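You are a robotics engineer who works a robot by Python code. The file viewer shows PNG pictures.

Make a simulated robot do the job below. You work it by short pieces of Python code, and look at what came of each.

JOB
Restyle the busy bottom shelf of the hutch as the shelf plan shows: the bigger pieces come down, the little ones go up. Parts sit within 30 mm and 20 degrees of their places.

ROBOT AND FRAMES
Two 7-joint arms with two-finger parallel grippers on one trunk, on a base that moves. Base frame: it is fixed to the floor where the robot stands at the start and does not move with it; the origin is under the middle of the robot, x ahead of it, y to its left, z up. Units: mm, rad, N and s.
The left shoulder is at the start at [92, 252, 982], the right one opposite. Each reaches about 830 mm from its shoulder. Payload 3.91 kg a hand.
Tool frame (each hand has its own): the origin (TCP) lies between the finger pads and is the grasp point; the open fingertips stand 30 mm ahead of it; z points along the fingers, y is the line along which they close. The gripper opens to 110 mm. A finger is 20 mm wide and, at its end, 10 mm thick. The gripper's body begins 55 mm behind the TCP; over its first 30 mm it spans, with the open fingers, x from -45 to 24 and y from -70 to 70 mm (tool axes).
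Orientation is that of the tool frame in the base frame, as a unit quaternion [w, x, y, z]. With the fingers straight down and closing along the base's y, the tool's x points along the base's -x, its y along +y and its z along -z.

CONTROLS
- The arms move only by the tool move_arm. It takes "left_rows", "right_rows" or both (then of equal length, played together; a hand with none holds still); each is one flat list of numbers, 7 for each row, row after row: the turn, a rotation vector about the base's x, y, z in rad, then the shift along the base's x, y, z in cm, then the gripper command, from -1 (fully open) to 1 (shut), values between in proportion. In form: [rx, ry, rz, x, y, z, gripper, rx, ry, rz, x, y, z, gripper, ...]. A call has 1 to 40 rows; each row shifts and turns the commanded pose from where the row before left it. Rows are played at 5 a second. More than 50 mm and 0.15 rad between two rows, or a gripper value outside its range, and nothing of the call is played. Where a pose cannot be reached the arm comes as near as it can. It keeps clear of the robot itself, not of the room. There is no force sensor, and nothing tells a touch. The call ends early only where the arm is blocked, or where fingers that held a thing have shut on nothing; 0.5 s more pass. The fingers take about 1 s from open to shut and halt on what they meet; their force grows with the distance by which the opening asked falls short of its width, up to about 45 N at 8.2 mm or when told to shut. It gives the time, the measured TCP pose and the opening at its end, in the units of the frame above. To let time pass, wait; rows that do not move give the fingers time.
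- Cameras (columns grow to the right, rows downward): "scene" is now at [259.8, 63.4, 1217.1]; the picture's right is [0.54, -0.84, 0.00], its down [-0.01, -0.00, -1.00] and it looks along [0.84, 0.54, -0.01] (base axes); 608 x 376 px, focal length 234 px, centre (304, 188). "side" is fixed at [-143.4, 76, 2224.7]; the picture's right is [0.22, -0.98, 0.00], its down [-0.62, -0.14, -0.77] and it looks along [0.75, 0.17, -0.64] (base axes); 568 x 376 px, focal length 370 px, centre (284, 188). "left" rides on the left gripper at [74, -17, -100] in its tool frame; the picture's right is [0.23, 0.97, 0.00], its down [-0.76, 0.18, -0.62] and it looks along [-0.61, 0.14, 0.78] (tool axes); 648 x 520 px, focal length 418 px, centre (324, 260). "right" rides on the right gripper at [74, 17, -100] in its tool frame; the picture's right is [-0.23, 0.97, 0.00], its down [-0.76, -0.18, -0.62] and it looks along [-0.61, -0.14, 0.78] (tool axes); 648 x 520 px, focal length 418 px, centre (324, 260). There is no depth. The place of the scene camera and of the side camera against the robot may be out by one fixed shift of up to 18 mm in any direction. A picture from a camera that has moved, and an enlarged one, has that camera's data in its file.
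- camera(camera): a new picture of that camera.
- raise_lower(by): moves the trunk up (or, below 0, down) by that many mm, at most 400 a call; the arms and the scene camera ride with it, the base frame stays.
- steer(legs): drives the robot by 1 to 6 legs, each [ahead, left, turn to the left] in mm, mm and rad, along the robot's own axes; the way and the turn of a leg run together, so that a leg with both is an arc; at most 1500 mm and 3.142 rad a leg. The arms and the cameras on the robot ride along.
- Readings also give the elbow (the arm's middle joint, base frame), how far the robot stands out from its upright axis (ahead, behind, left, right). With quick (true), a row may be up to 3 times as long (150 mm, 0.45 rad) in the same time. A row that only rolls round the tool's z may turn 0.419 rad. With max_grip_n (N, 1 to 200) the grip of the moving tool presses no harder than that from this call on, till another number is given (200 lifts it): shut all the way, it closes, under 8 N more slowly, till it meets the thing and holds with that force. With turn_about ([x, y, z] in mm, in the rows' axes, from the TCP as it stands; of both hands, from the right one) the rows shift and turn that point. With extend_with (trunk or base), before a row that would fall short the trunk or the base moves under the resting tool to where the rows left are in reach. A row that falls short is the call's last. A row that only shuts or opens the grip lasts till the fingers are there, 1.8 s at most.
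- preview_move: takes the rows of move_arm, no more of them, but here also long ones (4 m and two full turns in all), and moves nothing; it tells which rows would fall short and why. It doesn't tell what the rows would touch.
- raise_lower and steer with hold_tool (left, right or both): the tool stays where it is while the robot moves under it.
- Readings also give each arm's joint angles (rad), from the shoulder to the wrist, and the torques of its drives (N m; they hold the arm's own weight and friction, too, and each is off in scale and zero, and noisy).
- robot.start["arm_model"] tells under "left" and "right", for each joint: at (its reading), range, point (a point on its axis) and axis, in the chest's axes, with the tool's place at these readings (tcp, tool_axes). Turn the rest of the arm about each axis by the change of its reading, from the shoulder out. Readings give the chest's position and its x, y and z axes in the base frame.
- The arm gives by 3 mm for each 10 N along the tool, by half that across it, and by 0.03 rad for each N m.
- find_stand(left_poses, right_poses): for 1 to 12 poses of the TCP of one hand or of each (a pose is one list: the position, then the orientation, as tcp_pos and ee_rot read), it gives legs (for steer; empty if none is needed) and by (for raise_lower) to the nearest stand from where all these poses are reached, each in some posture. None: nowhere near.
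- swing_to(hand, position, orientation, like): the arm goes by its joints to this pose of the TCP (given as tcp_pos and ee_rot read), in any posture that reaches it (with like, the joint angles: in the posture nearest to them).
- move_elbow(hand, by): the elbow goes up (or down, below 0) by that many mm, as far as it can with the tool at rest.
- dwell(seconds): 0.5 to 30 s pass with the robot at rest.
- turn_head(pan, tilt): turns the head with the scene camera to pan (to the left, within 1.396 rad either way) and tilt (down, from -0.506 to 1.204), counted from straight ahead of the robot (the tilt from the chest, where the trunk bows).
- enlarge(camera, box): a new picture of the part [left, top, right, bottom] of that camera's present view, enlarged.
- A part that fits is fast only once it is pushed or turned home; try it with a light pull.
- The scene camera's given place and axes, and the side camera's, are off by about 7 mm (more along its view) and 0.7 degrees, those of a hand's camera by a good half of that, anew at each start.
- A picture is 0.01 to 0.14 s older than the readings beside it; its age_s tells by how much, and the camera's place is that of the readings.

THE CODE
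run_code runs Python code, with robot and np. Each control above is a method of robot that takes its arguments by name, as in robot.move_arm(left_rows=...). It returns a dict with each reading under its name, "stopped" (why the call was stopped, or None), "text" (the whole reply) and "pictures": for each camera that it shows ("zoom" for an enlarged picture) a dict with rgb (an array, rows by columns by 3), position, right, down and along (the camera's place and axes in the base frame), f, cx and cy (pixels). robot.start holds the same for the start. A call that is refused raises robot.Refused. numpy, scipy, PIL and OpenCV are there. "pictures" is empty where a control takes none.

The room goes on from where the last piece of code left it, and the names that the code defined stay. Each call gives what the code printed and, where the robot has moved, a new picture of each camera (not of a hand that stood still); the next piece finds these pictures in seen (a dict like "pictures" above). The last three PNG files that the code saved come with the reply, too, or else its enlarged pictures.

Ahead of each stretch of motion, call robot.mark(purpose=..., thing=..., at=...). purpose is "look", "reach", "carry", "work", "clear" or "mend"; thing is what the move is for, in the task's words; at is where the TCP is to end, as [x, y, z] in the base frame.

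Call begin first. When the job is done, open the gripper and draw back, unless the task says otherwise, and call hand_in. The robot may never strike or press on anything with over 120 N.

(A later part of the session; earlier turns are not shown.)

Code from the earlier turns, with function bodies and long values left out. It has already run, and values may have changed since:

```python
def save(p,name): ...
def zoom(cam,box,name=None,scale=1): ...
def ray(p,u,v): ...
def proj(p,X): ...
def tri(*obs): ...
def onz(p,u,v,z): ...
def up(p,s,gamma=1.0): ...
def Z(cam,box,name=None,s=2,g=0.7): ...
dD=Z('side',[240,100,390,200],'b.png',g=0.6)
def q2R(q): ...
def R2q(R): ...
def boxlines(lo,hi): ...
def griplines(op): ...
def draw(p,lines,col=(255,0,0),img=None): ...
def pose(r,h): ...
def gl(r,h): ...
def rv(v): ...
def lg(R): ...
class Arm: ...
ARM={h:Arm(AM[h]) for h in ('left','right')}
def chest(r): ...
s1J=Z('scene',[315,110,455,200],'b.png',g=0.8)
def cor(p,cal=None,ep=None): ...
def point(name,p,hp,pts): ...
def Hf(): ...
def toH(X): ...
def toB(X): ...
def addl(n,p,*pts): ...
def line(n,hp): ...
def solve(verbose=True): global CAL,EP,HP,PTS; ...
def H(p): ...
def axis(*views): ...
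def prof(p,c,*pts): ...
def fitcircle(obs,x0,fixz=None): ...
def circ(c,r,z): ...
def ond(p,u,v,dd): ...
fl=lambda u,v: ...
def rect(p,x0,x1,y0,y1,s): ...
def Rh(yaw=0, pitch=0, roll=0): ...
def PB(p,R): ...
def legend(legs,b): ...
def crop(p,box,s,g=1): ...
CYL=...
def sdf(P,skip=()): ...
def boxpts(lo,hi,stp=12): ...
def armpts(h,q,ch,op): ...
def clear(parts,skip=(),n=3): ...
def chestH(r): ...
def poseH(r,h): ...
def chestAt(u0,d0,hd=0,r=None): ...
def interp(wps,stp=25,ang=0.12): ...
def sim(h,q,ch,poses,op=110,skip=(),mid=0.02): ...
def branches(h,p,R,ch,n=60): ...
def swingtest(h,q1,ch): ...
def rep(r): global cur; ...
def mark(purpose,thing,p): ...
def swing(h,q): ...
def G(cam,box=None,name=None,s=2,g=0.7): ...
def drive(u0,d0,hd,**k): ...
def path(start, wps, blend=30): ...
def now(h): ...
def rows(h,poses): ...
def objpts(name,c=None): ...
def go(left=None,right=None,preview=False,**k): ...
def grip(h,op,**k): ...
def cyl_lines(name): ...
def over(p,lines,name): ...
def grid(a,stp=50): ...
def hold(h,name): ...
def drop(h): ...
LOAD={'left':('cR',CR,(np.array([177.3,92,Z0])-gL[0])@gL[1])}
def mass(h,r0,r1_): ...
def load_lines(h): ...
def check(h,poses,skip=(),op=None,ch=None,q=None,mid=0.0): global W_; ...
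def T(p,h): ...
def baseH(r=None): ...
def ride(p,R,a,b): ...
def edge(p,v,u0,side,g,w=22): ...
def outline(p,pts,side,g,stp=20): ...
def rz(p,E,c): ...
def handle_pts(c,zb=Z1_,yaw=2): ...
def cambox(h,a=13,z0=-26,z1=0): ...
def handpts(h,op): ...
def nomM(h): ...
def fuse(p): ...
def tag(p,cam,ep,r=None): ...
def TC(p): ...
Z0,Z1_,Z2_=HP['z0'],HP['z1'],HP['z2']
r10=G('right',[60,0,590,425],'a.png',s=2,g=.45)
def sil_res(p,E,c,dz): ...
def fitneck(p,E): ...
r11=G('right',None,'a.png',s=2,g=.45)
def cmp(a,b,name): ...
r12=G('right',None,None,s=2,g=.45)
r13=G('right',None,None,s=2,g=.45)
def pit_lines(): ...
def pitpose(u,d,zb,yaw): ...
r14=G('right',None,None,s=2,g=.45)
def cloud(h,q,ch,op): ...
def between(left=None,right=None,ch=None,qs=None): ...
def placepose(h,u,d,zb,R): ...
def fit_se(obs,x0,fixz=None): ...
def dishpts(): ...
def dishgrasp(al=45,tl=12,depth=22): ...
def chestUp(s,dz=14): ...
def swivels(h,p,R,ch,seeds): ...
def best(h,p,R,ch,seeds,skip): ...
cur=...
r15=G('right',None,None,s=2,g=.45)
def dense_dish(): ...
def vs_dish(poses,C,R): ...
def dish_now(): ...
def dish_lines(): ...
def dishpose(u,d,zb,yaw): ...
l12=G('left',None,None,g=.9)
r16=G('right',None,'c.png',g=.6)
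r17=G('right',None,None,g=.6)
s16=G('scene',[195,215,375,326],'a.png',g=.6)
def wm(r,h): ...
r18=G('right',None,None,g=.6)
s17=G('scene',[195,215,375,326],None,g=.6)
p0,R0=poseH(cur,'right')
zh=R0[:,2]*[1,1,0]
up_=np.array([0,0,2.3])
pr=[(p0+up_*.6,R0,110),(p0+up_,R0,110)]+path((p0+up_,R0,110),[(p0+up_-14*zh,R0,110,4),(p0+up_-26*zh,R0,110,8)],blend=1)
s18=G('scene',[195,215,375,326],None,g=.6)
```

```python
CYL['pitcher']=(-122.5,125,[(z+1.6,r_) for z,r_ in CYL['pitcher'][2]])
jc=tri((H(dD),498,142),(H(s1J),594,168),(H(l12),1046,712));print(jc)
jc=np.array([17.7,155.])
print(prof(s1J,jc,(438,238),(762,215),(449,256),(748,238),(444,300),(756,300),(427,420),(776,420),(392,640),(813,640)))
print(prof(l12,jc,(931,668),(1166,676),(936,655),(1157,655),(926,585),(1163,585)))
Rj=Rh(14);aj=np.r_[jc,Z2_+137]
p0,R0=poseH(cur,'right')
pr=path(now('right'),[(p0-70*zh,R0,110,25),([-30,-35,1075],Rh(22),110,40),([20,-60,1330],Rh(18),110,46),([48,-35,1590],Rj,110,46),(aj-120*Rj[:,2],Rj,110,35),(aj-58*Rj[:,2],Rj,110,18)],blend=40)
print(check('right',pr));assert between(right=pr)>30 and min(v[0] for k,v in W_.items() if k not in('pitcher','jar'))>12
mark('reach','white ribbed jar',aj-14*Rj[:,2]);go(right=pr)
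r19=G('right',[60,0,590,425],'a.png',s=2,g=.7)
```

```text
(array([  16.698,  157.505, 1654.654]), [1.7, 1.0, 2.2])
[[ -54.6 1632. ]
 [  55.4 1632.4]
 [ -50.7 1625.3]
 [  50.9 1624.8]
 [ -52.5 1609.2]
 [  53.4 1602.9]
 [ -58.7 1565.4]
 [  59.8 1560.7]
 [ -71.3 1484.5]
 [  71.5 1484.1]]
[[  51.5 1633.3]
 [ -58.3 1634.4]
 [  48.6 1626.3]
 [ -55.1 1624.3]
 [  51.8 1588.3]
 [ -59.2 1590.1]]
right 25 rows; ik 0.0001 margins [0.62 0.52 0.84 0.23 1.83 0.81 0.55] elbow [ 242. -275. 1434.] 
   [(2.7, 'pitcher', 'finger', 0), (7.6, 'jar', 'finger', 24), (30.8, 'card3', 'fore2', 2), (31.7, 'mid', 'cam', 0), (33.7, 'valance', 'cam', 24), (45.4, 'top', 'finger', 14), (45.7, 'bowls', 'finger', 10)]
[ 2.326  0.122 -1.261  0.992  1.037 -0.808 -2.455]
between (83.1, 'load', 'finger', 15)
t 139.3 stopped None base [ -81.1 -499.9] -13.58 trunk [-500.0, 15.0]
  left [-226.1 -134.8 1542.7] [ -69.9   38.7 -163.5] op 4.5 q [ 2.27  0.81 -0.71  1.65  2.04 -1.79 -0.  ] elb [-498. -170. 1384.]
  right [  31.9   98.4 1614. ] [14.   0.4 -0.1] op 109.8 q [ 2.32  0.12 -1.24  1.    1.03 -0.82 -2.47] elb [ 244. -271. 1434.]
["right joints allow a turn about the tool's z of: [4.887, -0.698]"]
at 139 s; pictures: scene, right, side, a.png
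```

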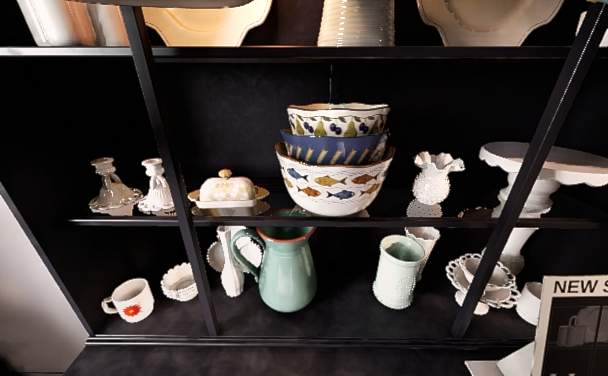

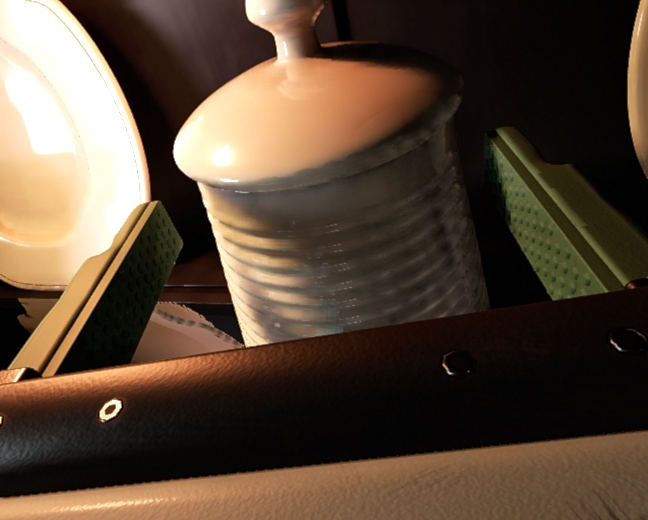

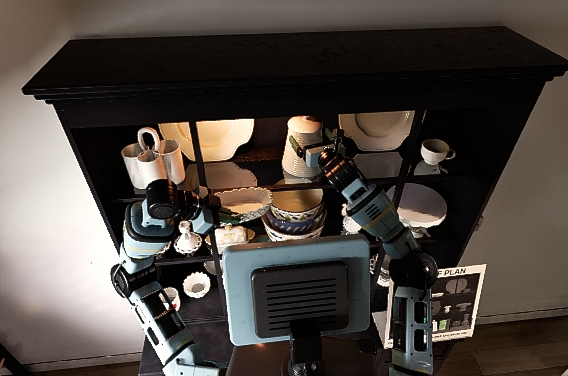

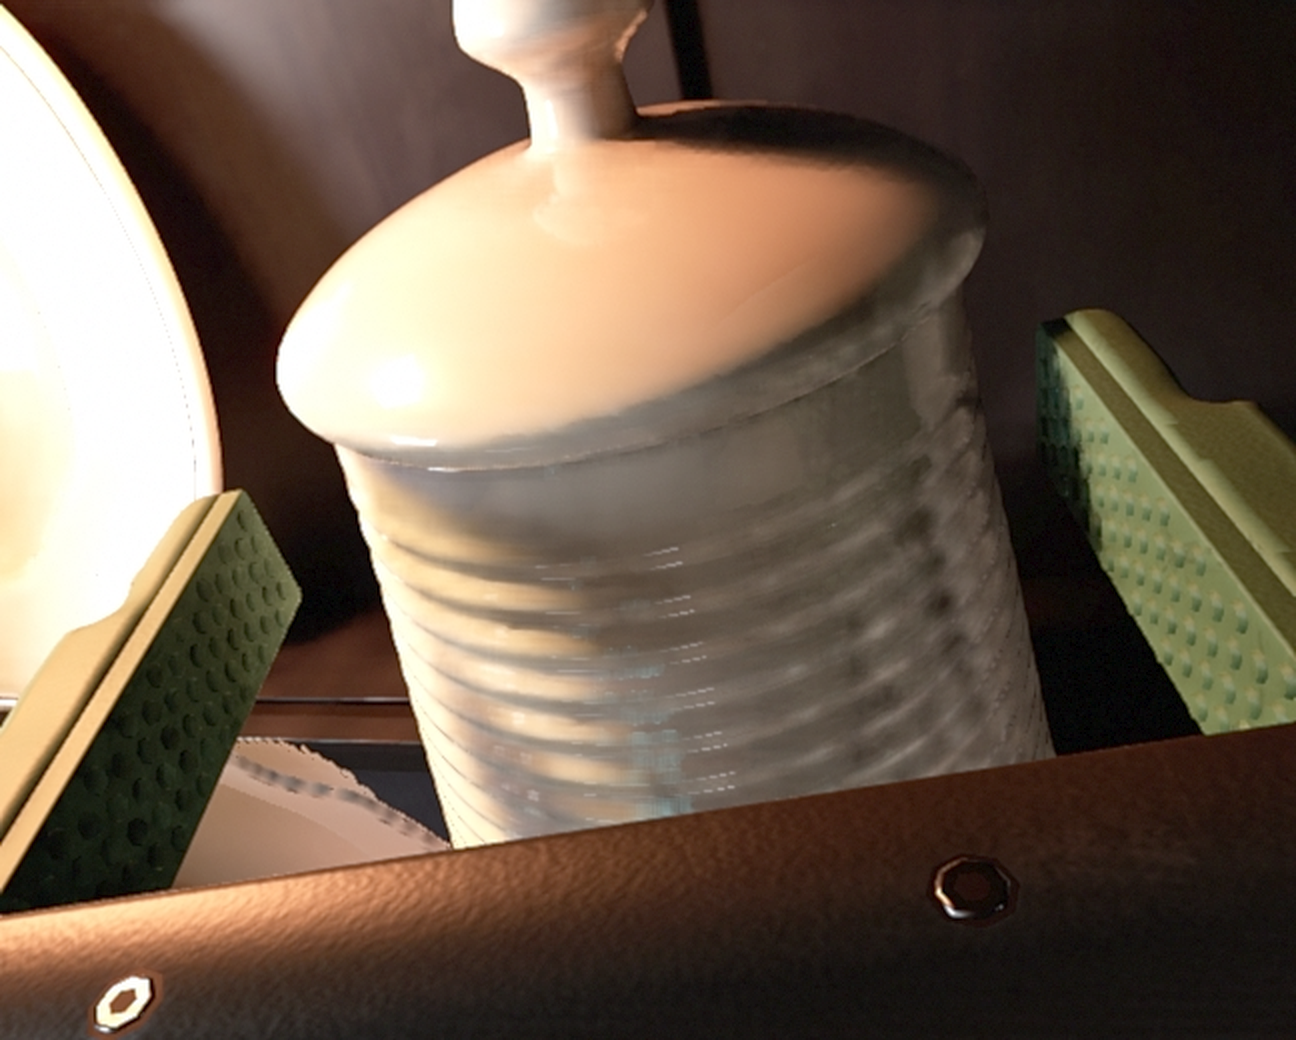

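```python
seam=[(380,461),(430,469),(520,469),(620,456),(720,428),(820,388),(900,338),(935,305)]
lidsil=[(277,370),(290,410),(320,436),(985,228),(975,265),(300,315)]
print('seam',fitcircle([(r19,seam)],[17,157,52,1627]),'lid',fitcircle([(r19,lidsil)],[17,157,55],1632))
for z in(1626,1628,1630):print(z,fitcircle([(r19,seam)],[17,157,52],z))
print('seam scene',[ond(s1J,u,v,157-52*np.cos(np.radians(8)))[2].round(1) for u,v in[(600,211),(640,209)]])
JL=outline(r19,[(338,460),(385,580),(450,838)],-1,.7,12);JR=outline(r19,[(966,310),(990,470),(1050,745)],1,.7,12)
zs=np.arange(1585,1626,5)
for c in[(17.7,155),(17,158)]:
    l,r_=rz(r19,JL,c),rz(r19,JR,c);print(zs,'\ndia',(r_-l).round(1),'\n off',((r_+l)/2).round(1),prof(r19,c,(277,370),(985,228),(528,125),(628,100)))
pf,Rf=poseH(r19['r'],'right');print(pf,(np.array([17,158,1614])-pf)@Rf,(np.array([17.7,155,1614])-pf)@Rf)
```

```text
seam (array([  73.2,    6.3,    0. , 1685. ]), np.float64(0.0)) lid (array([ 17.1, 160.3,  56.7]), np.float64(1.0))
1626 (array([ 16.9, 159.6,  51.6]), np.float64(0.2))
1628 (array([ 18.8, 154.4,  49.9]), np.float64(0.2))
1630 (array([ 20.7, 149.2,  48.1]), np.float64(0.2))
seam scene [np.float64(1628.4), np.float64(1628.4)]
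[1585 1590 1595 1600 1605 1610 1615 1620 1625] 
dia [110.8 109.2 105.8 105.  102.  103.3 102.4  99.6  99.6] 
 off [ 1.2  1.2  0.2  0.8 -0.   1.1  1.2  0.5  0.5] [[ -51.8 1636.7]
 [  54.6 1630.9]
 [  -6.4 1655.1]
 [   8.  1654.7]]
[1585 1590 1595 1600 1605 1610 1615 1620 1625] 
dia [112.3 110.6 105.7 105.8 104.9 104.8 102.1 101.5 101.5] 
 off [ 0.8  0.8 -0.8 -0.1  0.2  0.9 -0.1  0.1  0.1] [[ -53.2 1635.8]
 [  55.2 1629.8]
 [  -6.9 1654.5]
 [   7.8 1654.2]]
[  31.482   98.052 1613.609] [ 0.735  0.522 61.667] [ 0.717  0.472 58.587]
at 139 s; pictures: none, as the robot has not moved
```

```python
dref=G('side',[255,105,365,190],None,g=.7)
p0,R0=poseH(cur,'right');zh=R0[:,2]*[1,1,0];dl=0.7*R0[:,1]+[0,0,0.7]
pr=path(now('right'),[(p0+dl+10*zh,R0,110,10),(p0+dl+49*zh,R0,110,9)],blend=3)
print(check('right',pr));go(right=pr);print(wm(cur,'right'))
r20=G('right',None,None,g=.7)
dn=G('side',[255,105,365,190],None,g=.7);cmp(dref,dn,'b.png')
over(r20,[circ((17.3,157.5),51,1627),circ((17.3,157.5),55,1632),circ((17.3,157.5),7,1654)],'a.png')
```

```text
right 6 rows; ik 0.0 margins [0.63 0.3  1.33 0.52 1.7  1.2  0.24] elbow [ 170. -263. 1431.] 
   [(0.0, 'jar', 'finger', 4), (32.6, 'valance', 'cam', 1), (70.6, 'plateR', 'finger', 5), (74.0, 'back', 'finger', 5), (92.5, 'top', 'body', 0), (98.1, 'plateL', 'finger', 5), (148.7, 'mullR', 'fore', 1)]
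[ 2.335 -0.099 -1.196  0.551  1.164 -0.704 -2.758]
t 140.9 stopped None base [ -81.1 -499.9] -13.58 trunk [-500.0, 15.0]
  left [-226.1 -134.8 1542.7] [ -69.9   38.7 -163.5] op 4.5 q [ 2.27  0.81 -0.71  1.64  2.04 -1.79 -0.  ] elb [-498. -170. 1384.]
  right [  21.   146.8 1614.8] [14.3  0.3 -0.1] op 109.8 q [ 2.33 -0.1  -1.19  0.56  1.16 -0.7  -2.76] elb [ 171. -260. 1430.]
["right joints allow a turn about the tool's z of: [5.934, -0.175]"]
[ 1.68 -0.5  -0.03]
at 141 s; pictures: scene, right, side, b.png, a.png
```

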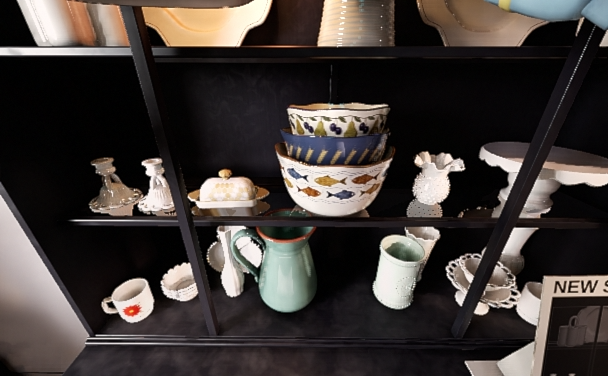

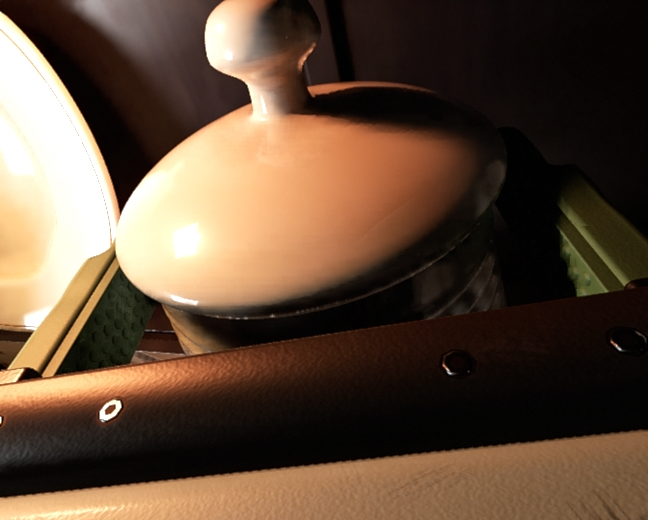

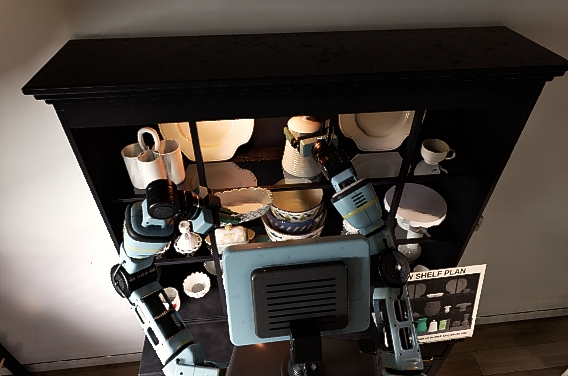

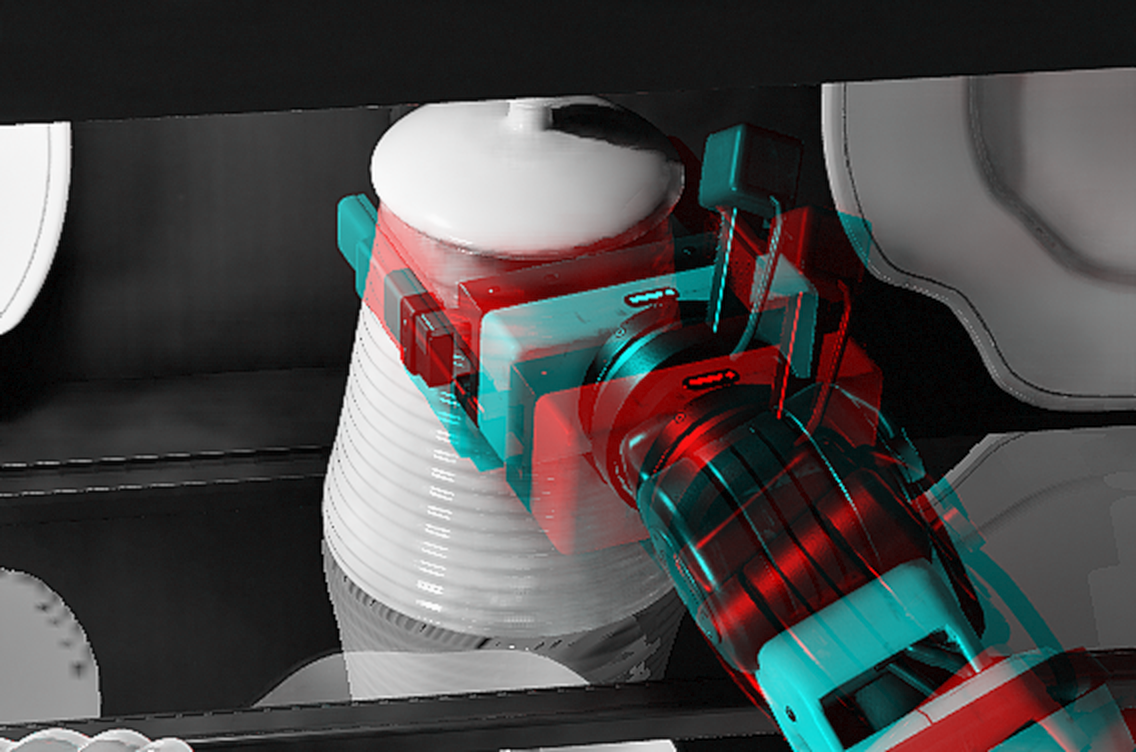

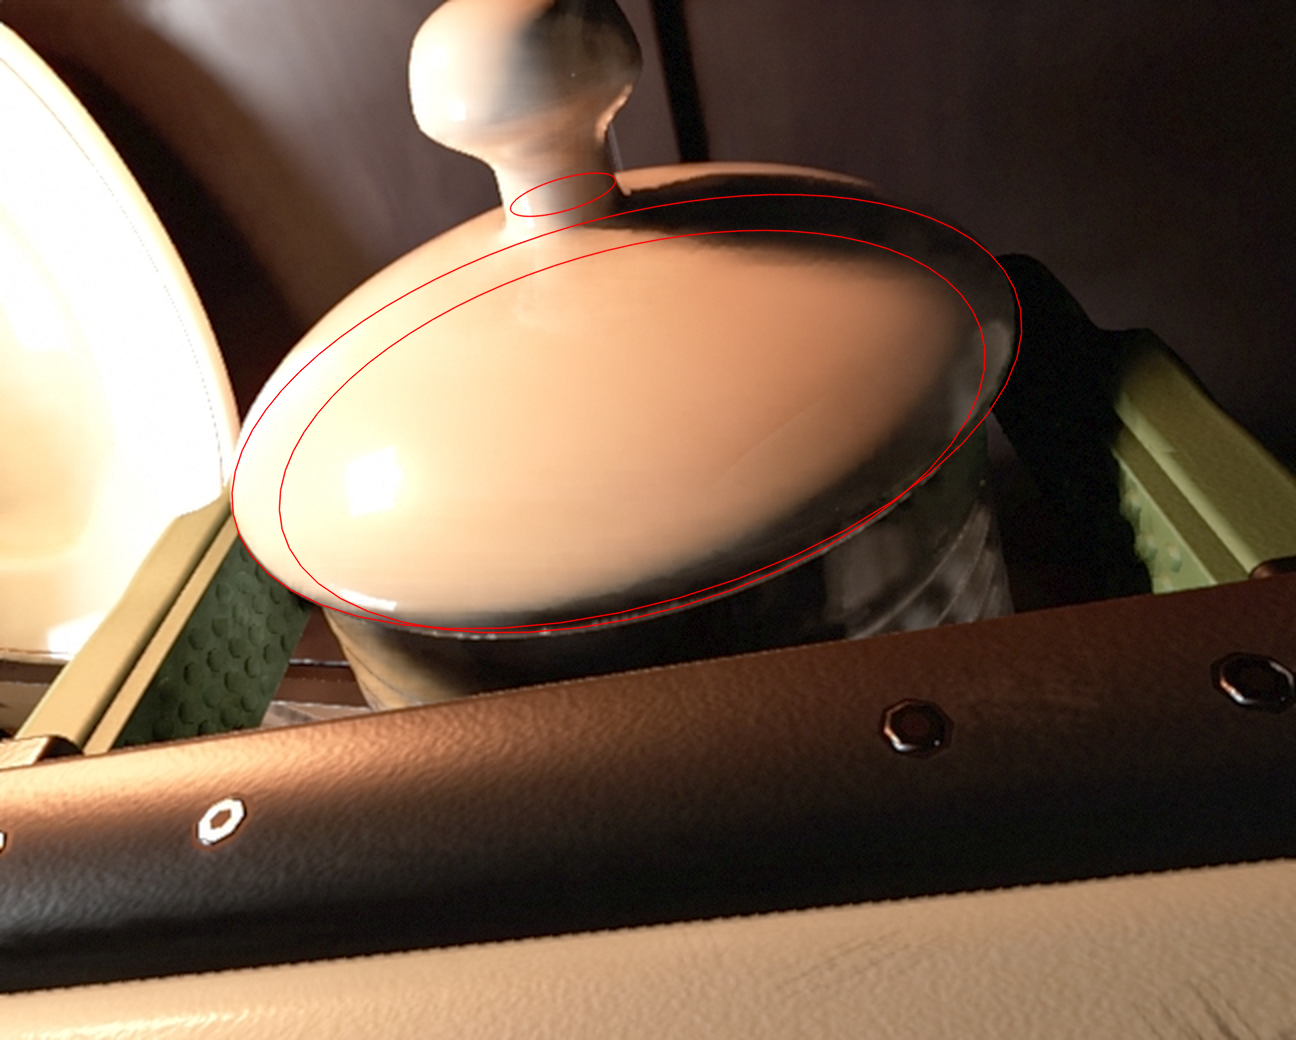

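```python
import inspect
a=G('right',None,'a1.png',s=1.5); b=G('side',[100,60,500,365],'a2.png',s=1)
print(b['rgb'].shape)
```

```text
(376, 568, 3)
at 141 s; pictures: a1.png, a2.png
```

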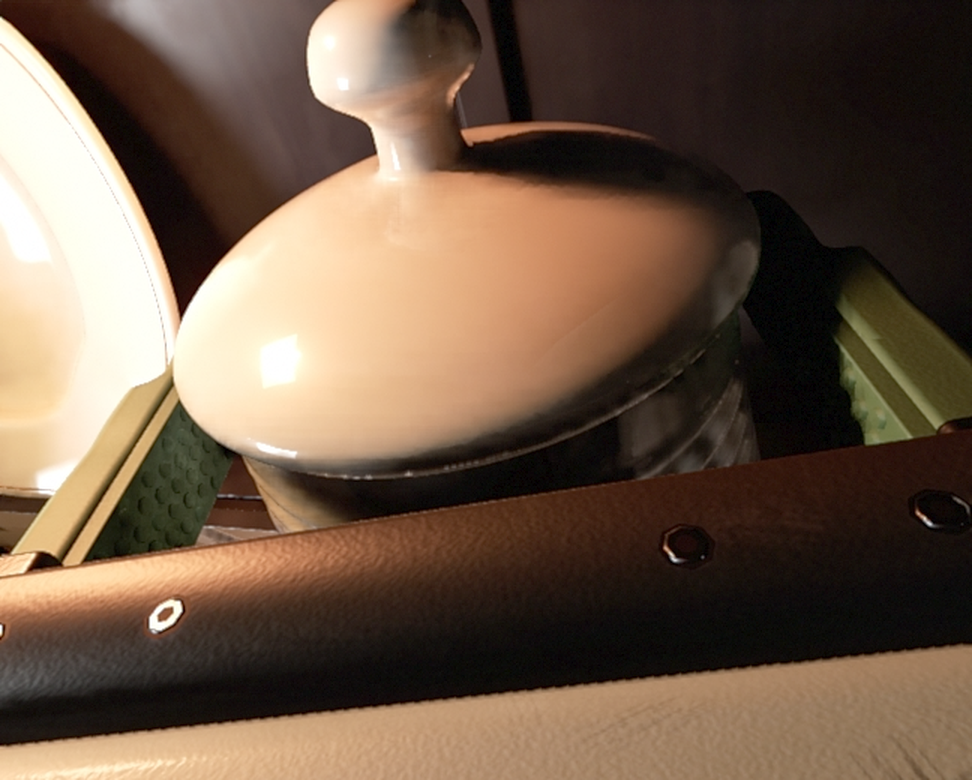

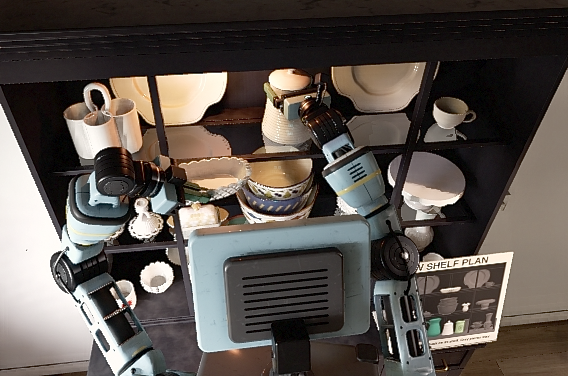

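```python
print(wm(cur,'right'))
r21=G('right',None,None,s=1.5)
grip('right',0,max_grip_n=200)
print(wm(cur,'right'))
r22=G('right',None,'a1.png',s=1.5); cmp(r21,r22,'a2.png')
```

```text
[ 1.68 -0.5  -0.03]
t 141.9 stopped None base [ -81.1 -499.9] -13.58 trunk [-500.0, 15.0]
  left [-226.1 -134.9 1542.7] [ -69.9   38.7 -163.5] op 4.5 q [ 2.27  0.81 -0.71  1.65  2.04 -1.79 -0.  ] elb [-498. -170. 1384.]
  right [  20.9  146.3 1615. ] [14.3  0.3 -0. ] op 105.4 q [ 2.33 -0.1  -1.19  0.56  1.15 -0.7  -2.75] elb [ 172. -264. 1431.]
["right joints allow a turn about the tool's z of: [5.934, -0.175]"]
[ 1.48 -0.25 -0.06]
at 142 s; pictures: scene, right, side, a1.png, a2.png
```

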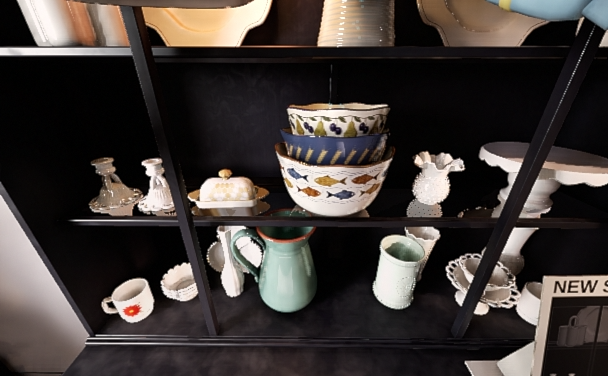

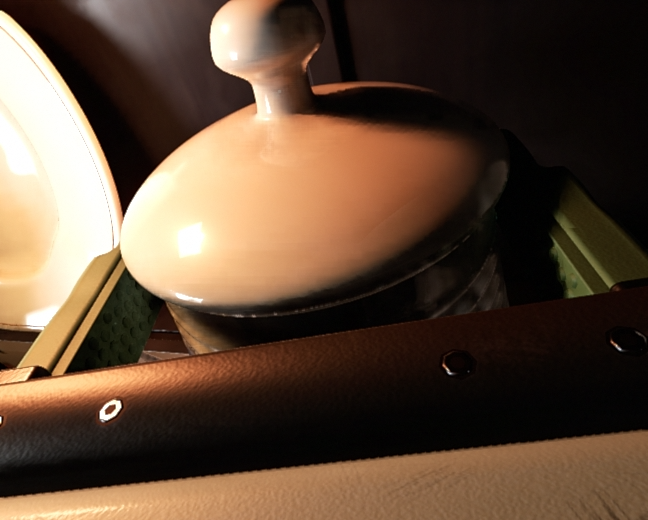

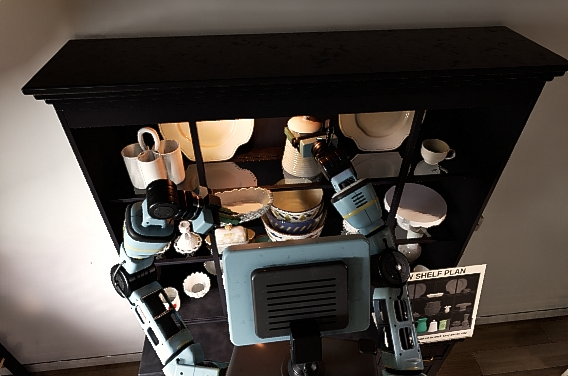

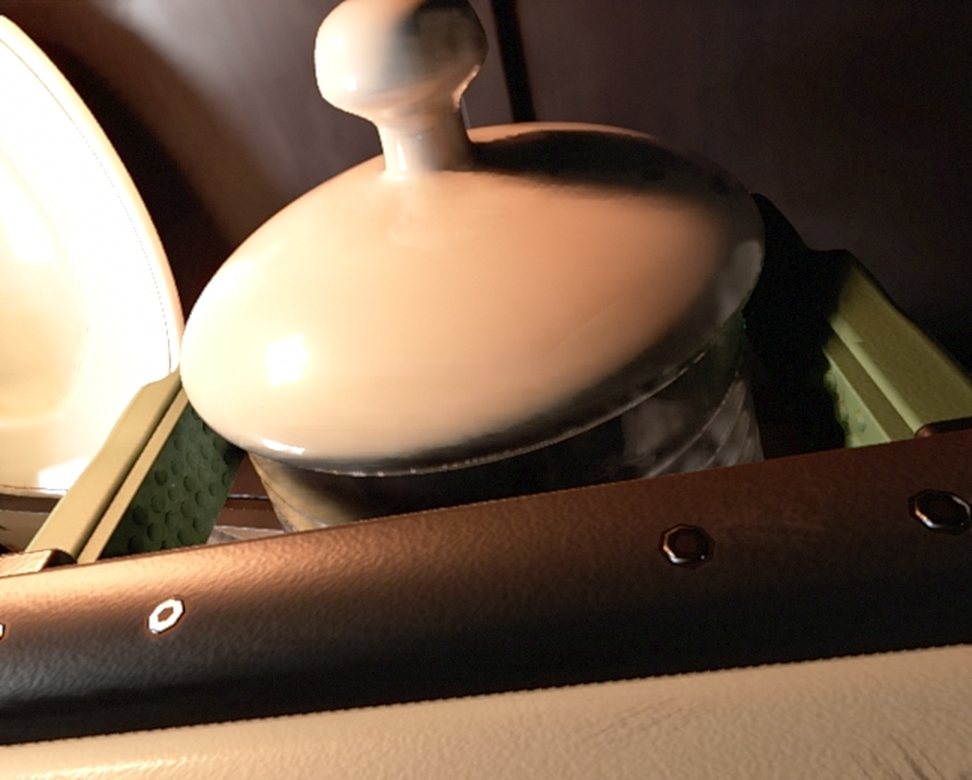

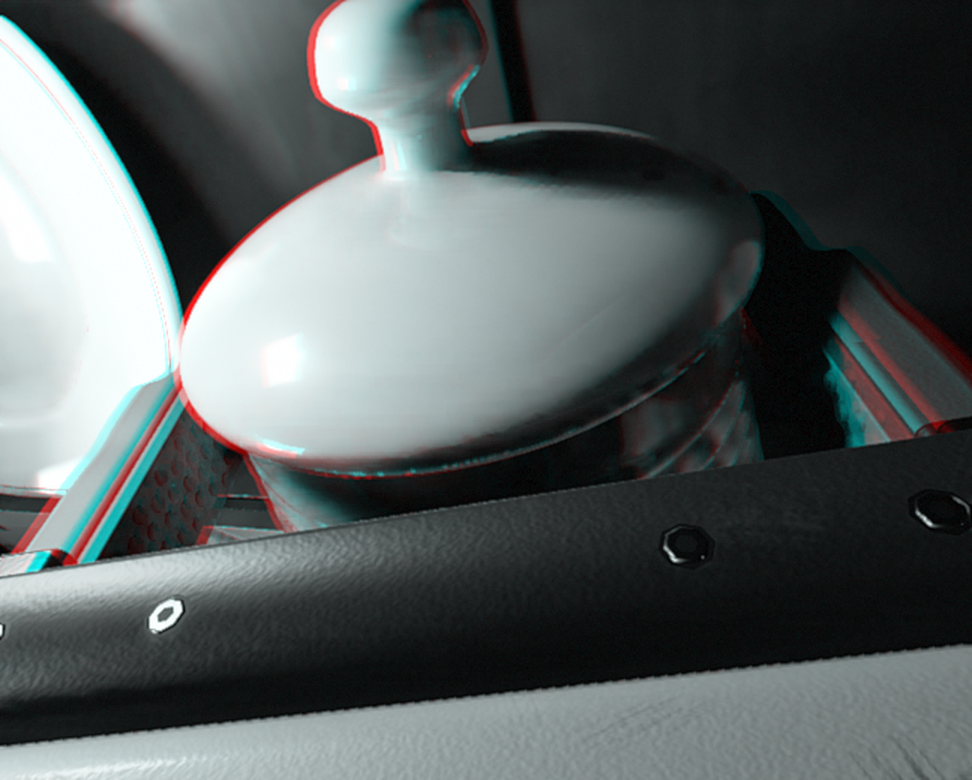

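```python
p0,R0_=poseH(cur,'right')
ax=p0+R0_[:,2]*11.8
print(ax)
CYL['jar']=(ax[0],ax[1],CYL['jar'][2]); hold('right','jar'); print(LOAD['right'][2])
lift=path(now('right'),[(p0+[0,-6,14],R0_,0,5)])
check('right',lift,op=105.4)
go(right=lift,preview=True)
for yw in (8,0,-4,-8):
    Rp=Rh(yw,0.3,0);pp=placepose('right',42,130,Z0,Rp)[0]
    pre=pp-Rp[:,2]*205+[0,0,18]
    P=lift+path(lift[-1],[([40,-80,1630],R0_,0,30),([30,-85,1200],Rh(12,0.3,0),0,45),(pre,Rp,0,40),(pp+[0,0,12],Rp,0,25),(pp,Rp,0,5)],blend=50)
    print(yw,pp.round(1),pre.round());q=check('right',P,op=105.4,skip=('bottom',));print(q.round(2));between(right=P)
```

```text
[  17.971  157.78  1614.947]
[-137.657   -0.017   12.415]
right 4 rows; ik 0.0 margins [0.6  0.27 1.39 0.44 1.66 1.29 0.17] elbow [ 159. -269. 1439.] 
   [(3.5, 'top', 'load', 0), (18.5, 'valance', 'cam', 3), (36.7, 'back', 'load', 0), (65.5, 'plateR', 'load', 0), (89.5, 'plateL', 'load', 0), (96.0, 'bowls', 'load', 0), (155.0, 'mullR', 'fore', 0)]
every row is in reach
8 [ 43.6 118.4 997.6] [  72.  -85. 1017.]
right 40 rows; ik 0.0001 margins [0.53 0.27 0.6  0.1  1.66 0.58 0.17] elbow [ 284. -248. 1132.] 
   [(3.5, 'top', 'load', 0), (9.1, 'crock', 'load', 35), (14.5, 'card3', 'fore2', 39), (15.8, 'pitcher', 'load', 36), (18.4, 'valance', 'cam', 4), (26.3, 'counter', 'load', 39), (28.8, 'bowls', 'load', 17)]
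[ 1.44  0.23 -1.87  1.34 -0.59 -0.92 -1.03]
between (78.3, 'load', 'finger', 14)
0 [ 42.  118.3 997.6] [  42.  -87. 1017.]
right 39 rows; ik 0.0001 margins [0.53 0.27 0.61 0.1  1.66 0.41 0.17] elbow [ 264. -242. 1129.] 
   [(3.5, 'top', 'load', 0), (10.5, 'crock', 'load', 35), (14.7, 'pitcher', 'load', 35), (18.4, 'valance', 'cam', 4), (22.8, 'card3', 'fore2', 34), (26.3, 'counter', 'load', 38), (30.5, 'bowls', 'load', 16)]
[ 1.44  0.16 -1.87  1.32 -0.48 -1.07 -1.1 ]
between (78.2, 'load', 'finger', 14)
-4 [ 41.2 118.3 997.6] [  27.  -86. 1017.]
right 39 rows; ik 0.0001 margins [0.53 0.27 0.62 0.1  1.66 0.31 0.17] elbow [ 253. -240. 1126.] 
   [(3.5, 'top', 'load', 0), (10.3, 'crock', 'load', 36), (14.2, 'pitcher', 'load', 34), (18.4, 'valance', 'cam', 4), (26.3, 'counter', 'load', 38), (28.6, 'card3', 'fore2', 33), (30.5, 'bowls', 'load', 16)]
[ 1.43  0.13 -1.87  1.3  -0.44 -1.14 -1.13]
between (78.3, 'load', 'finger', 14)
-8 [ 40.4 118.4 997.6] [  12.  -85. 1017.]
right 39 rows; ik 0.0001 margins [0.53 0.27 0.63 0.1  1.66 0.23 0.17] elbow [ 241. -237. 1123.] 
   [(3.5, 'top', 'load', 0), (10.3, 'crock', 'load', 37), (12.3, 'pitcher', 'load', 34), (18.4, 'valance', 'cam', 4), (26.3, 'counter', 'load', 38), (30.4, 'bowls', 'load', 16), (36.7, 'back', 'load', 0)]
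[ 1.42  0.09 -1.86  1.27 -0.41 -1.21 -1.15]
between (78.2, 'load', 'finger', 14)
at 142 s; pictures: scene, side
```

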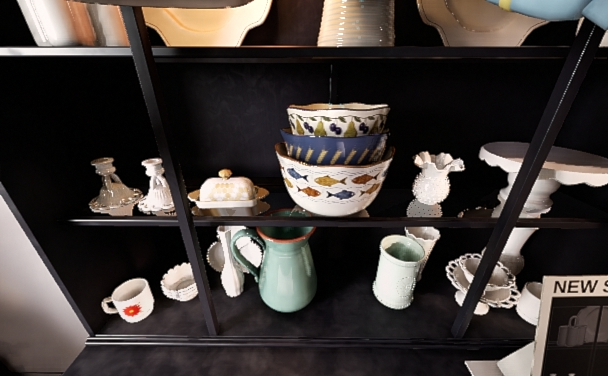

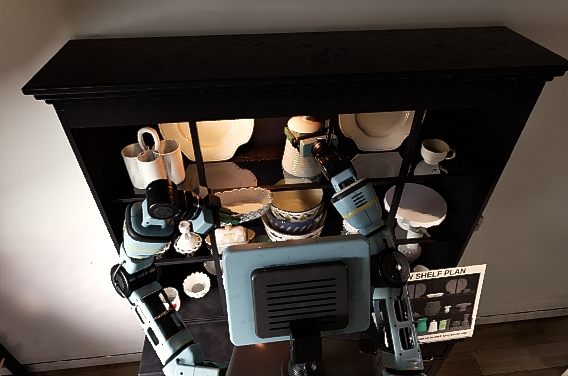

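```python
RpJ=Rh(-3,0.3,0);ppJ=placepose('right',42,130,Z0,RpJ)[0]
mark('carry','white ribbed jar',ppJ)
s1=G('side',[255,95,365,200],None,s=1)
go(right=lift)
print(wm(cur,'right'))
r23=G('right',None,None,s=1.5); cmp(r22,r23,'a1.png')
s2=G('side',[255,95,365,200],'a2.png',s=1); cmp(s1,s2,'a3.png')
```

```text
t 143.9 stopped None base [ -81.1 -499.9] -13.58 trunk [-500.0, 15.0]
  left [-224.9 -134.4 1542.9] [ -69.9   38.7 -163.5] op 4.5 q [ 2.27  0.81 -0.71  1.64  2.04 -1.79 -0.  ] elb [-500. -173. 1383.]
  right [  20.9  139.2 1627.9] [14.3  0.5 -0.2] op 105.4 q [ 2.35 -0.11 -1.17  0.52  1.18 -0.72 -2.8 ] elb [ 169. -266. 1441.]
["right joints allow a turn about the tool's z of: [5.934, -0.175]"]
[ 3.85 -0.16 -0.11]
at 144 s; pictures: scene, right, side, a1.png, a2.png, a3.png
```

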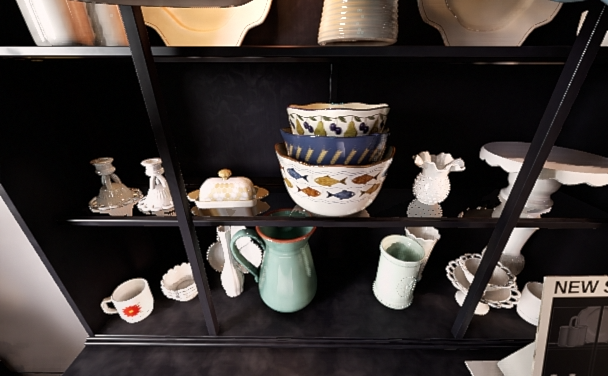

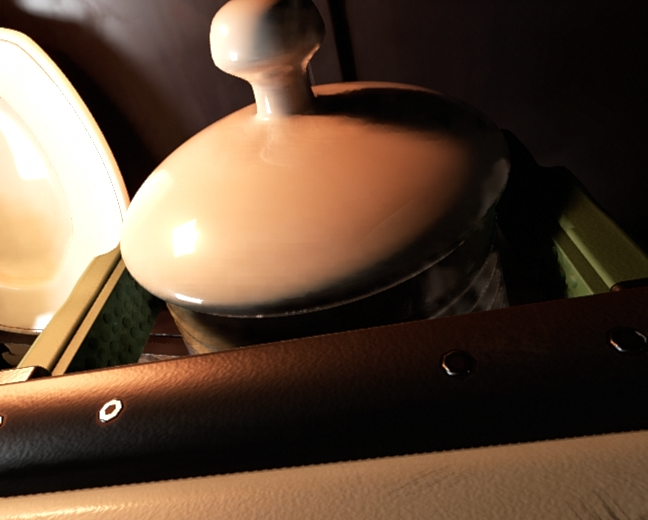

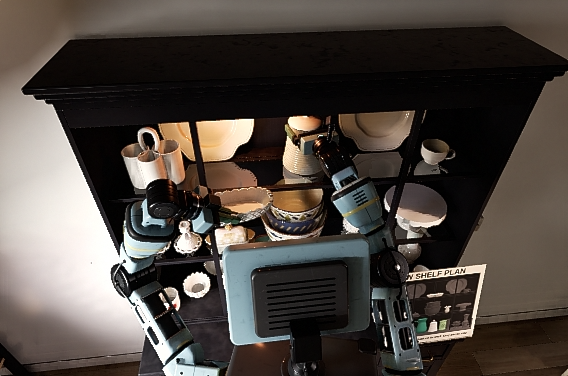

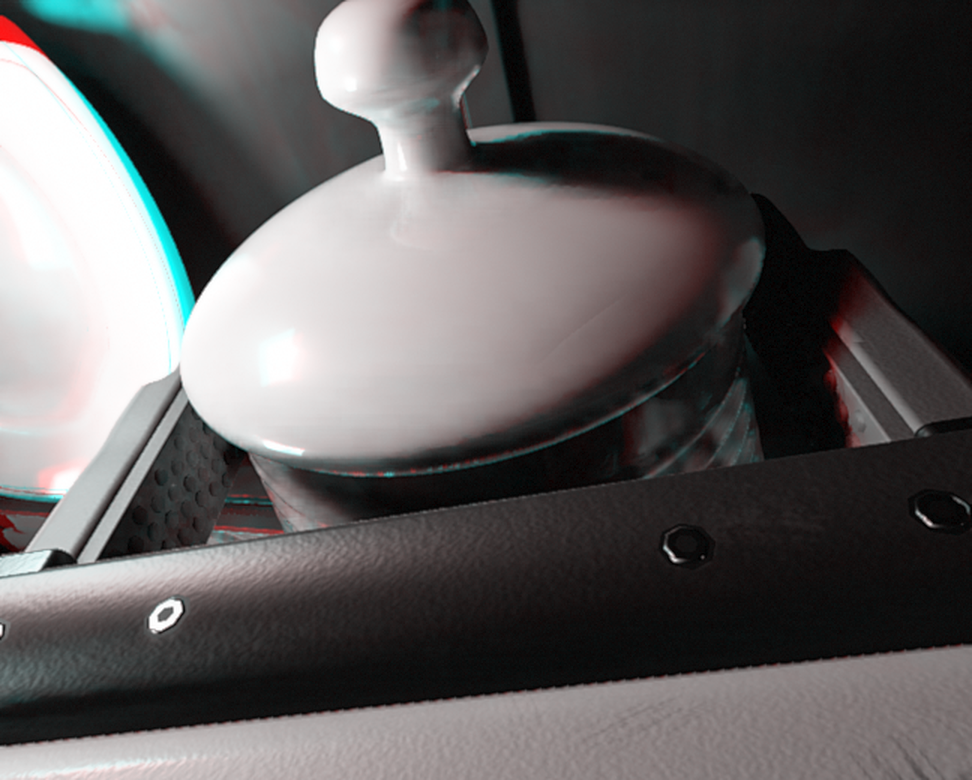

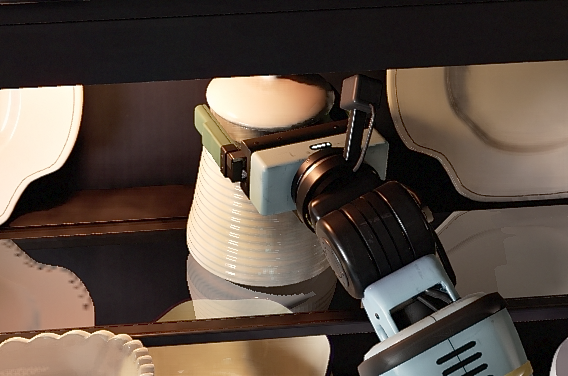

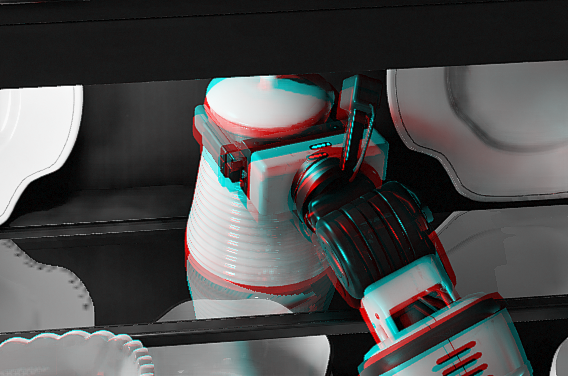

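```python
p1,R1_=poseH(cur,'right')
P=path(now('right'),[([38,-88,1629],R0_,0,26),([36,-92,1250],Rh(8,0.3,0),0,42),([ppJ[0],-90,1014],RpJ,0,36),([ppJ[0],0,1011],RpJ,0,22)],blend=50)
q=check('right',P,op=105.4);print(q.round(2));between(right=P)
print(np.array([p for p,_,_ in P]).round())
go(right=P,preview=True)
```

```text
right 32 rows; ik 0.0001 margins [0.53 0.34 0.52 0.08 1.72 0.28 0.28] elbow [ 304. -253. 1143.] 
   [(12.5, 'top', 'load', 0), (13.3, 'bottom', 'load', 31), (19.0, 'valance', 'cam', 1), (35.6, 'card3', 'fore2', 31), (35.9, 'bowls', 'load', 14), (39.7, 'counter', 'load', 31), (49.2, 'pitcher', 'load', 31)]
[ 1.48  0.28 -2.    1.81 -0.44 -1.5  -1.17]
between (77.0, 'load', 'finger', 11)
[[  21.  132. 1628.]
 [  23.  116. 1628.]
 [  24.   93. 1628.]
 [  26.   67. 1628.]
 [  28.   42. 1628.]
 [  30.   17. 1628.]
 [  32.   -9. 1629.]
 [  34.  -34. 1629.]
 [  36.  -57. 1627.]
 [  37.  -74. 1618.]
 [  38.  -85. 1601.]
 [  38.  -89. 1567.]
 [  37.  -89. 1526.]
 [  37.  -90. 1485.]
 [  37.  -90. 1444.]
 [  37.  -90. 1403.]
 [  37.  -91. 1362.]
 [  36.  -91. 1321.]
 [  36.  -92. 1280.]
 [  36.  -92. 1242.]
 [  37.  -92. 1207.]
 [  38.  -91. 1172.]
 [  39.  -91. 1136.]
 [  39.  -91. 1101.]
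 [  40.  -90. 1066.]
 [  41.  -87. 1037.]
 [  41.  -76. 1022.]
 [  41.  -62. 1015.]
 [  41.  -42. 1012.]
 [  41.  -21. 1012.]
 [  41.   -6. 1011.]
 [  41.    0. 1011.]]
every row is in reach
at 144 s; pictures: scene, side
```

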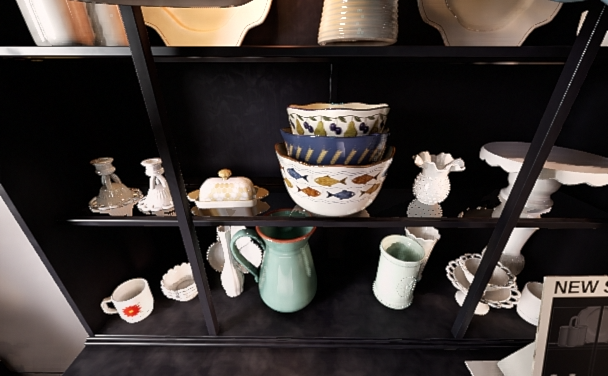

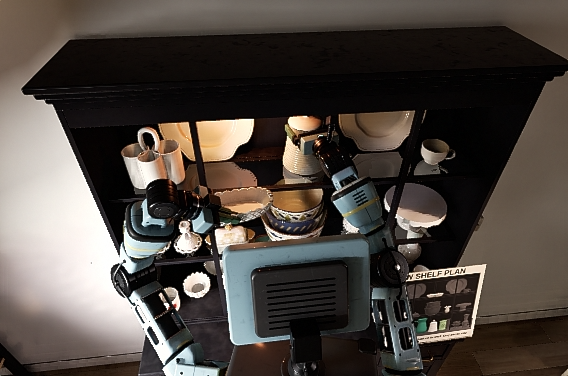

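```python
go(right=P)
print(wm(cur,'right'))
r24=G('right',None,None,s=1.5); cmp(r22,r24,'a1.png')
c1=G('scene',[200,200,480,376],None,s=2)
over(c1,load_lines('right')+cyl_lines('crock')+cyl_lines('pitcher'),'a2.png')
```

```text
t 151.5 stopped None base [ -81.1 -499.9] -13.58 trunk [-500.0, 15.0]
  left [-224.8 -134.3 1542.6] [ -69.9   38.7 -163.5] op 4.5 q [ 2.26  0.81 -0.71  1.65  2.03 -1.79 -0.  ] elb [-500. -173. 1383.]
  right [  40.2    1.2 1013.3] [-3.4  0.   0. ] op 105.4 q [ 1.49  0.27 -2.02  1.8  -0.43 -1.52 -1.15] elb [ 299. -250. 1152.]
["right joints allow a turn about the tool's z of: [5.236, -2.443]"]
[ 4.22  0.61 -0.01]
at 151 s; pictures: scene, right, side, a1.png, a2.png
```

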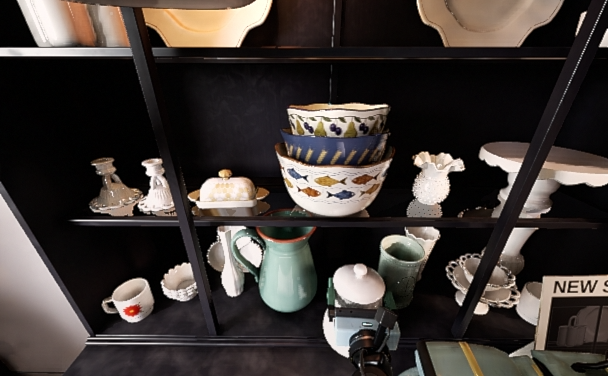

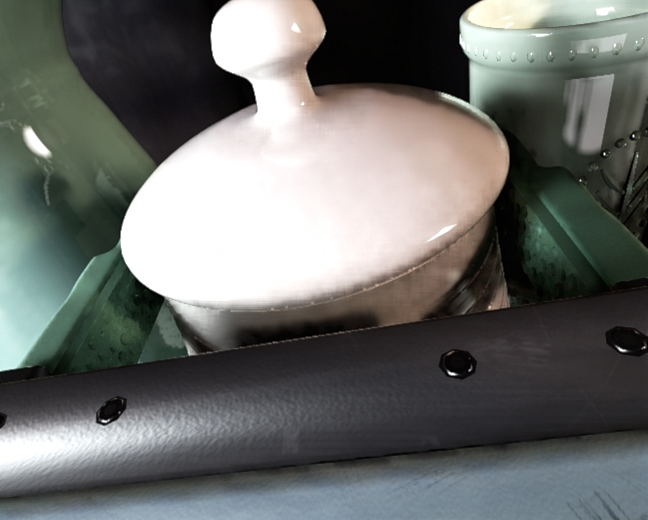

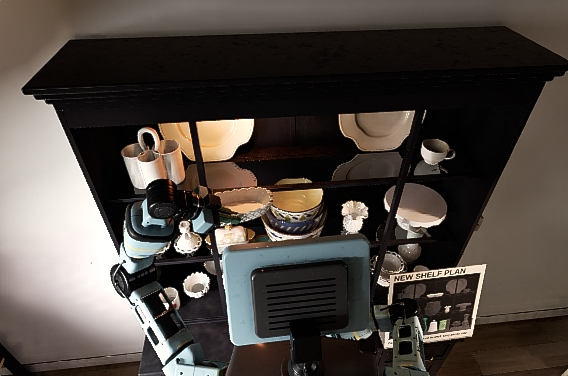

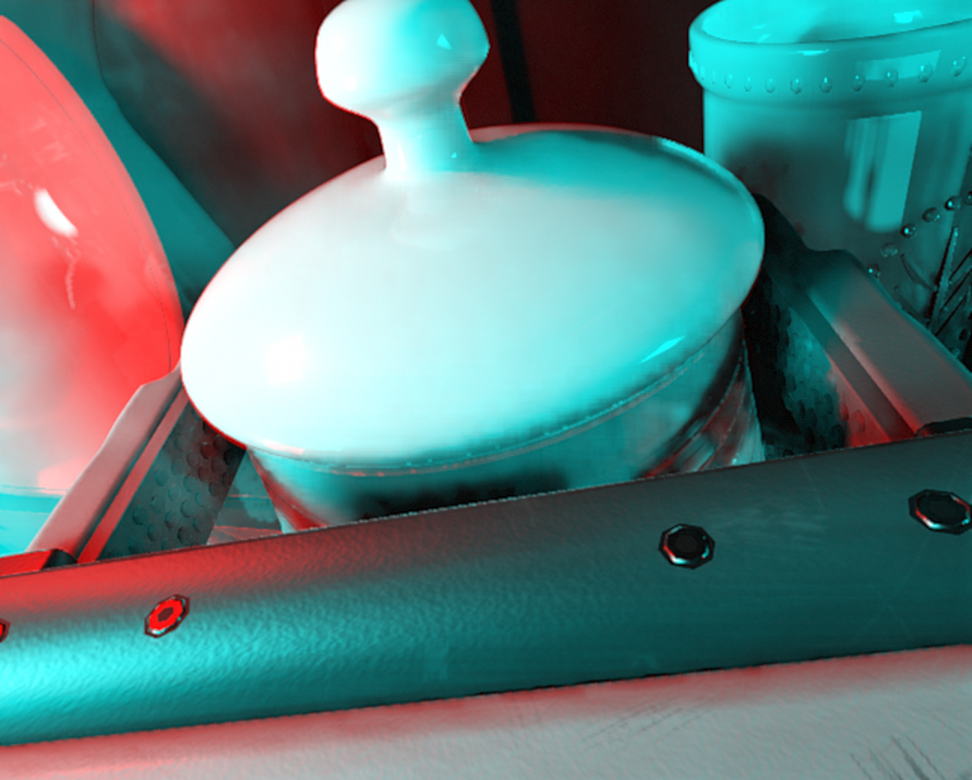

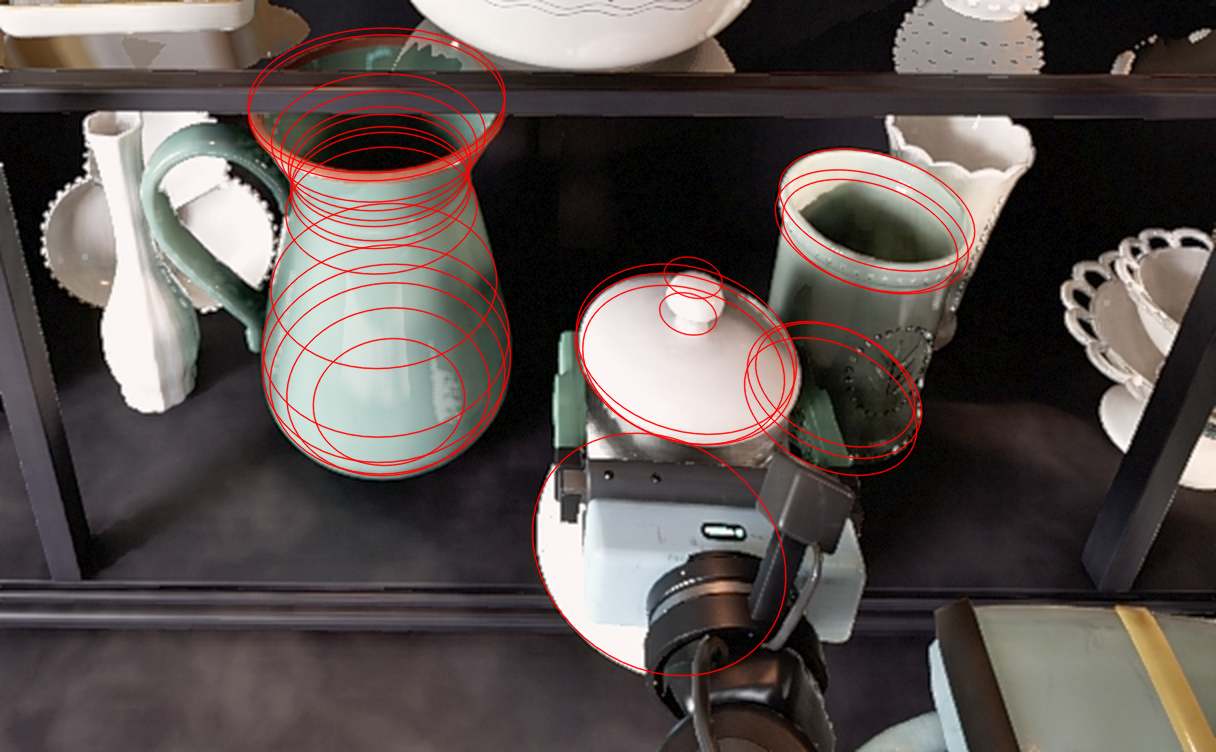

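```python
ppJ=placepose('right',40.8,130,Z0,RpJ)[0]
P=path(now('right'),[(ppJ+[0,0,10],RpJ,0,16),(ppJ+[0,0,-0.5],RpJ,0,3.5)],blend=12)
q=check('right',P,op=105.4,skip=('bottom','counter'));print(np.array([p for p,_,_ in P]).round(1))
go(right=P)
print(wm(cur,'right'))
r25=G('right',None,None,s=1.5); cmp(r24,r25,'a1.png')
c2=G('scene',[200,200,480,376],None,s=2)
over(c2,load_lines('right'),'a2.png');cmp(c1,c2,'a3.png')
```

```text
right 12 rows; ik 0.0001 margins [1.46 0.5  0.55 0.74 2.44 0.52 1.86] elbow [ 248. -233. 1146.] 
   [(11.3, 'crock', 'load', 7), (13.4, 'pitcher', 'load', 7), (33.8, 'card3', 'fore2', 3), (41.2, 'card4', 'fore2', 5), (59.3, 'mid', 'cam', 8), (63.0, 'back', 'load', 10), (86.2, 'card2', 'fore2', 0)]
[[  40.2    8.2 1013. ]
 [  40.2   22.4 1012.3]
 [  40.2   37.7 1011.5]
 [  40.2   53.  1010.8]
 [  40.2   68.3 1010. ]
 [  40.2   83.6 1009.3]
 [  40.2   98.9 1008.6]
 [  40.2  112.6 1007.9]
 [  40.2  117.3 1006.1]
 [  40.2  118.2 1003.6]
 [  40.2  118.3 1000.3]
 [  40.2  118.3  997.1]]
t 154.3 stopped None base [ -81.2 -500. ] -13.47 trunk [-500.0, 15.0]
  left [-225.5 -134.7 1543.2] [ -69.9   38.7 -163.5] op 4.5 q [ 2.26  0.82 -0.71  1.65  2.03 -1.79 -0.  ] elb [-496. -177. 1386.]
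  right [ 42.  117.2 999. ] [-2.9 -0.5  0. ] op 105.4 q [ 1.48  0.11 -1.98  1.29 -0.41 -1.15 -1.03] elb [ 250. -231. 1145.]
["right joints allow a turn about the tool's z of: [4.887, -2.443]"]
[ 1.18  0.15 -0.08]
at 154 s; pictures: scene, right, side, a1.png, a2.png, a3.png
```

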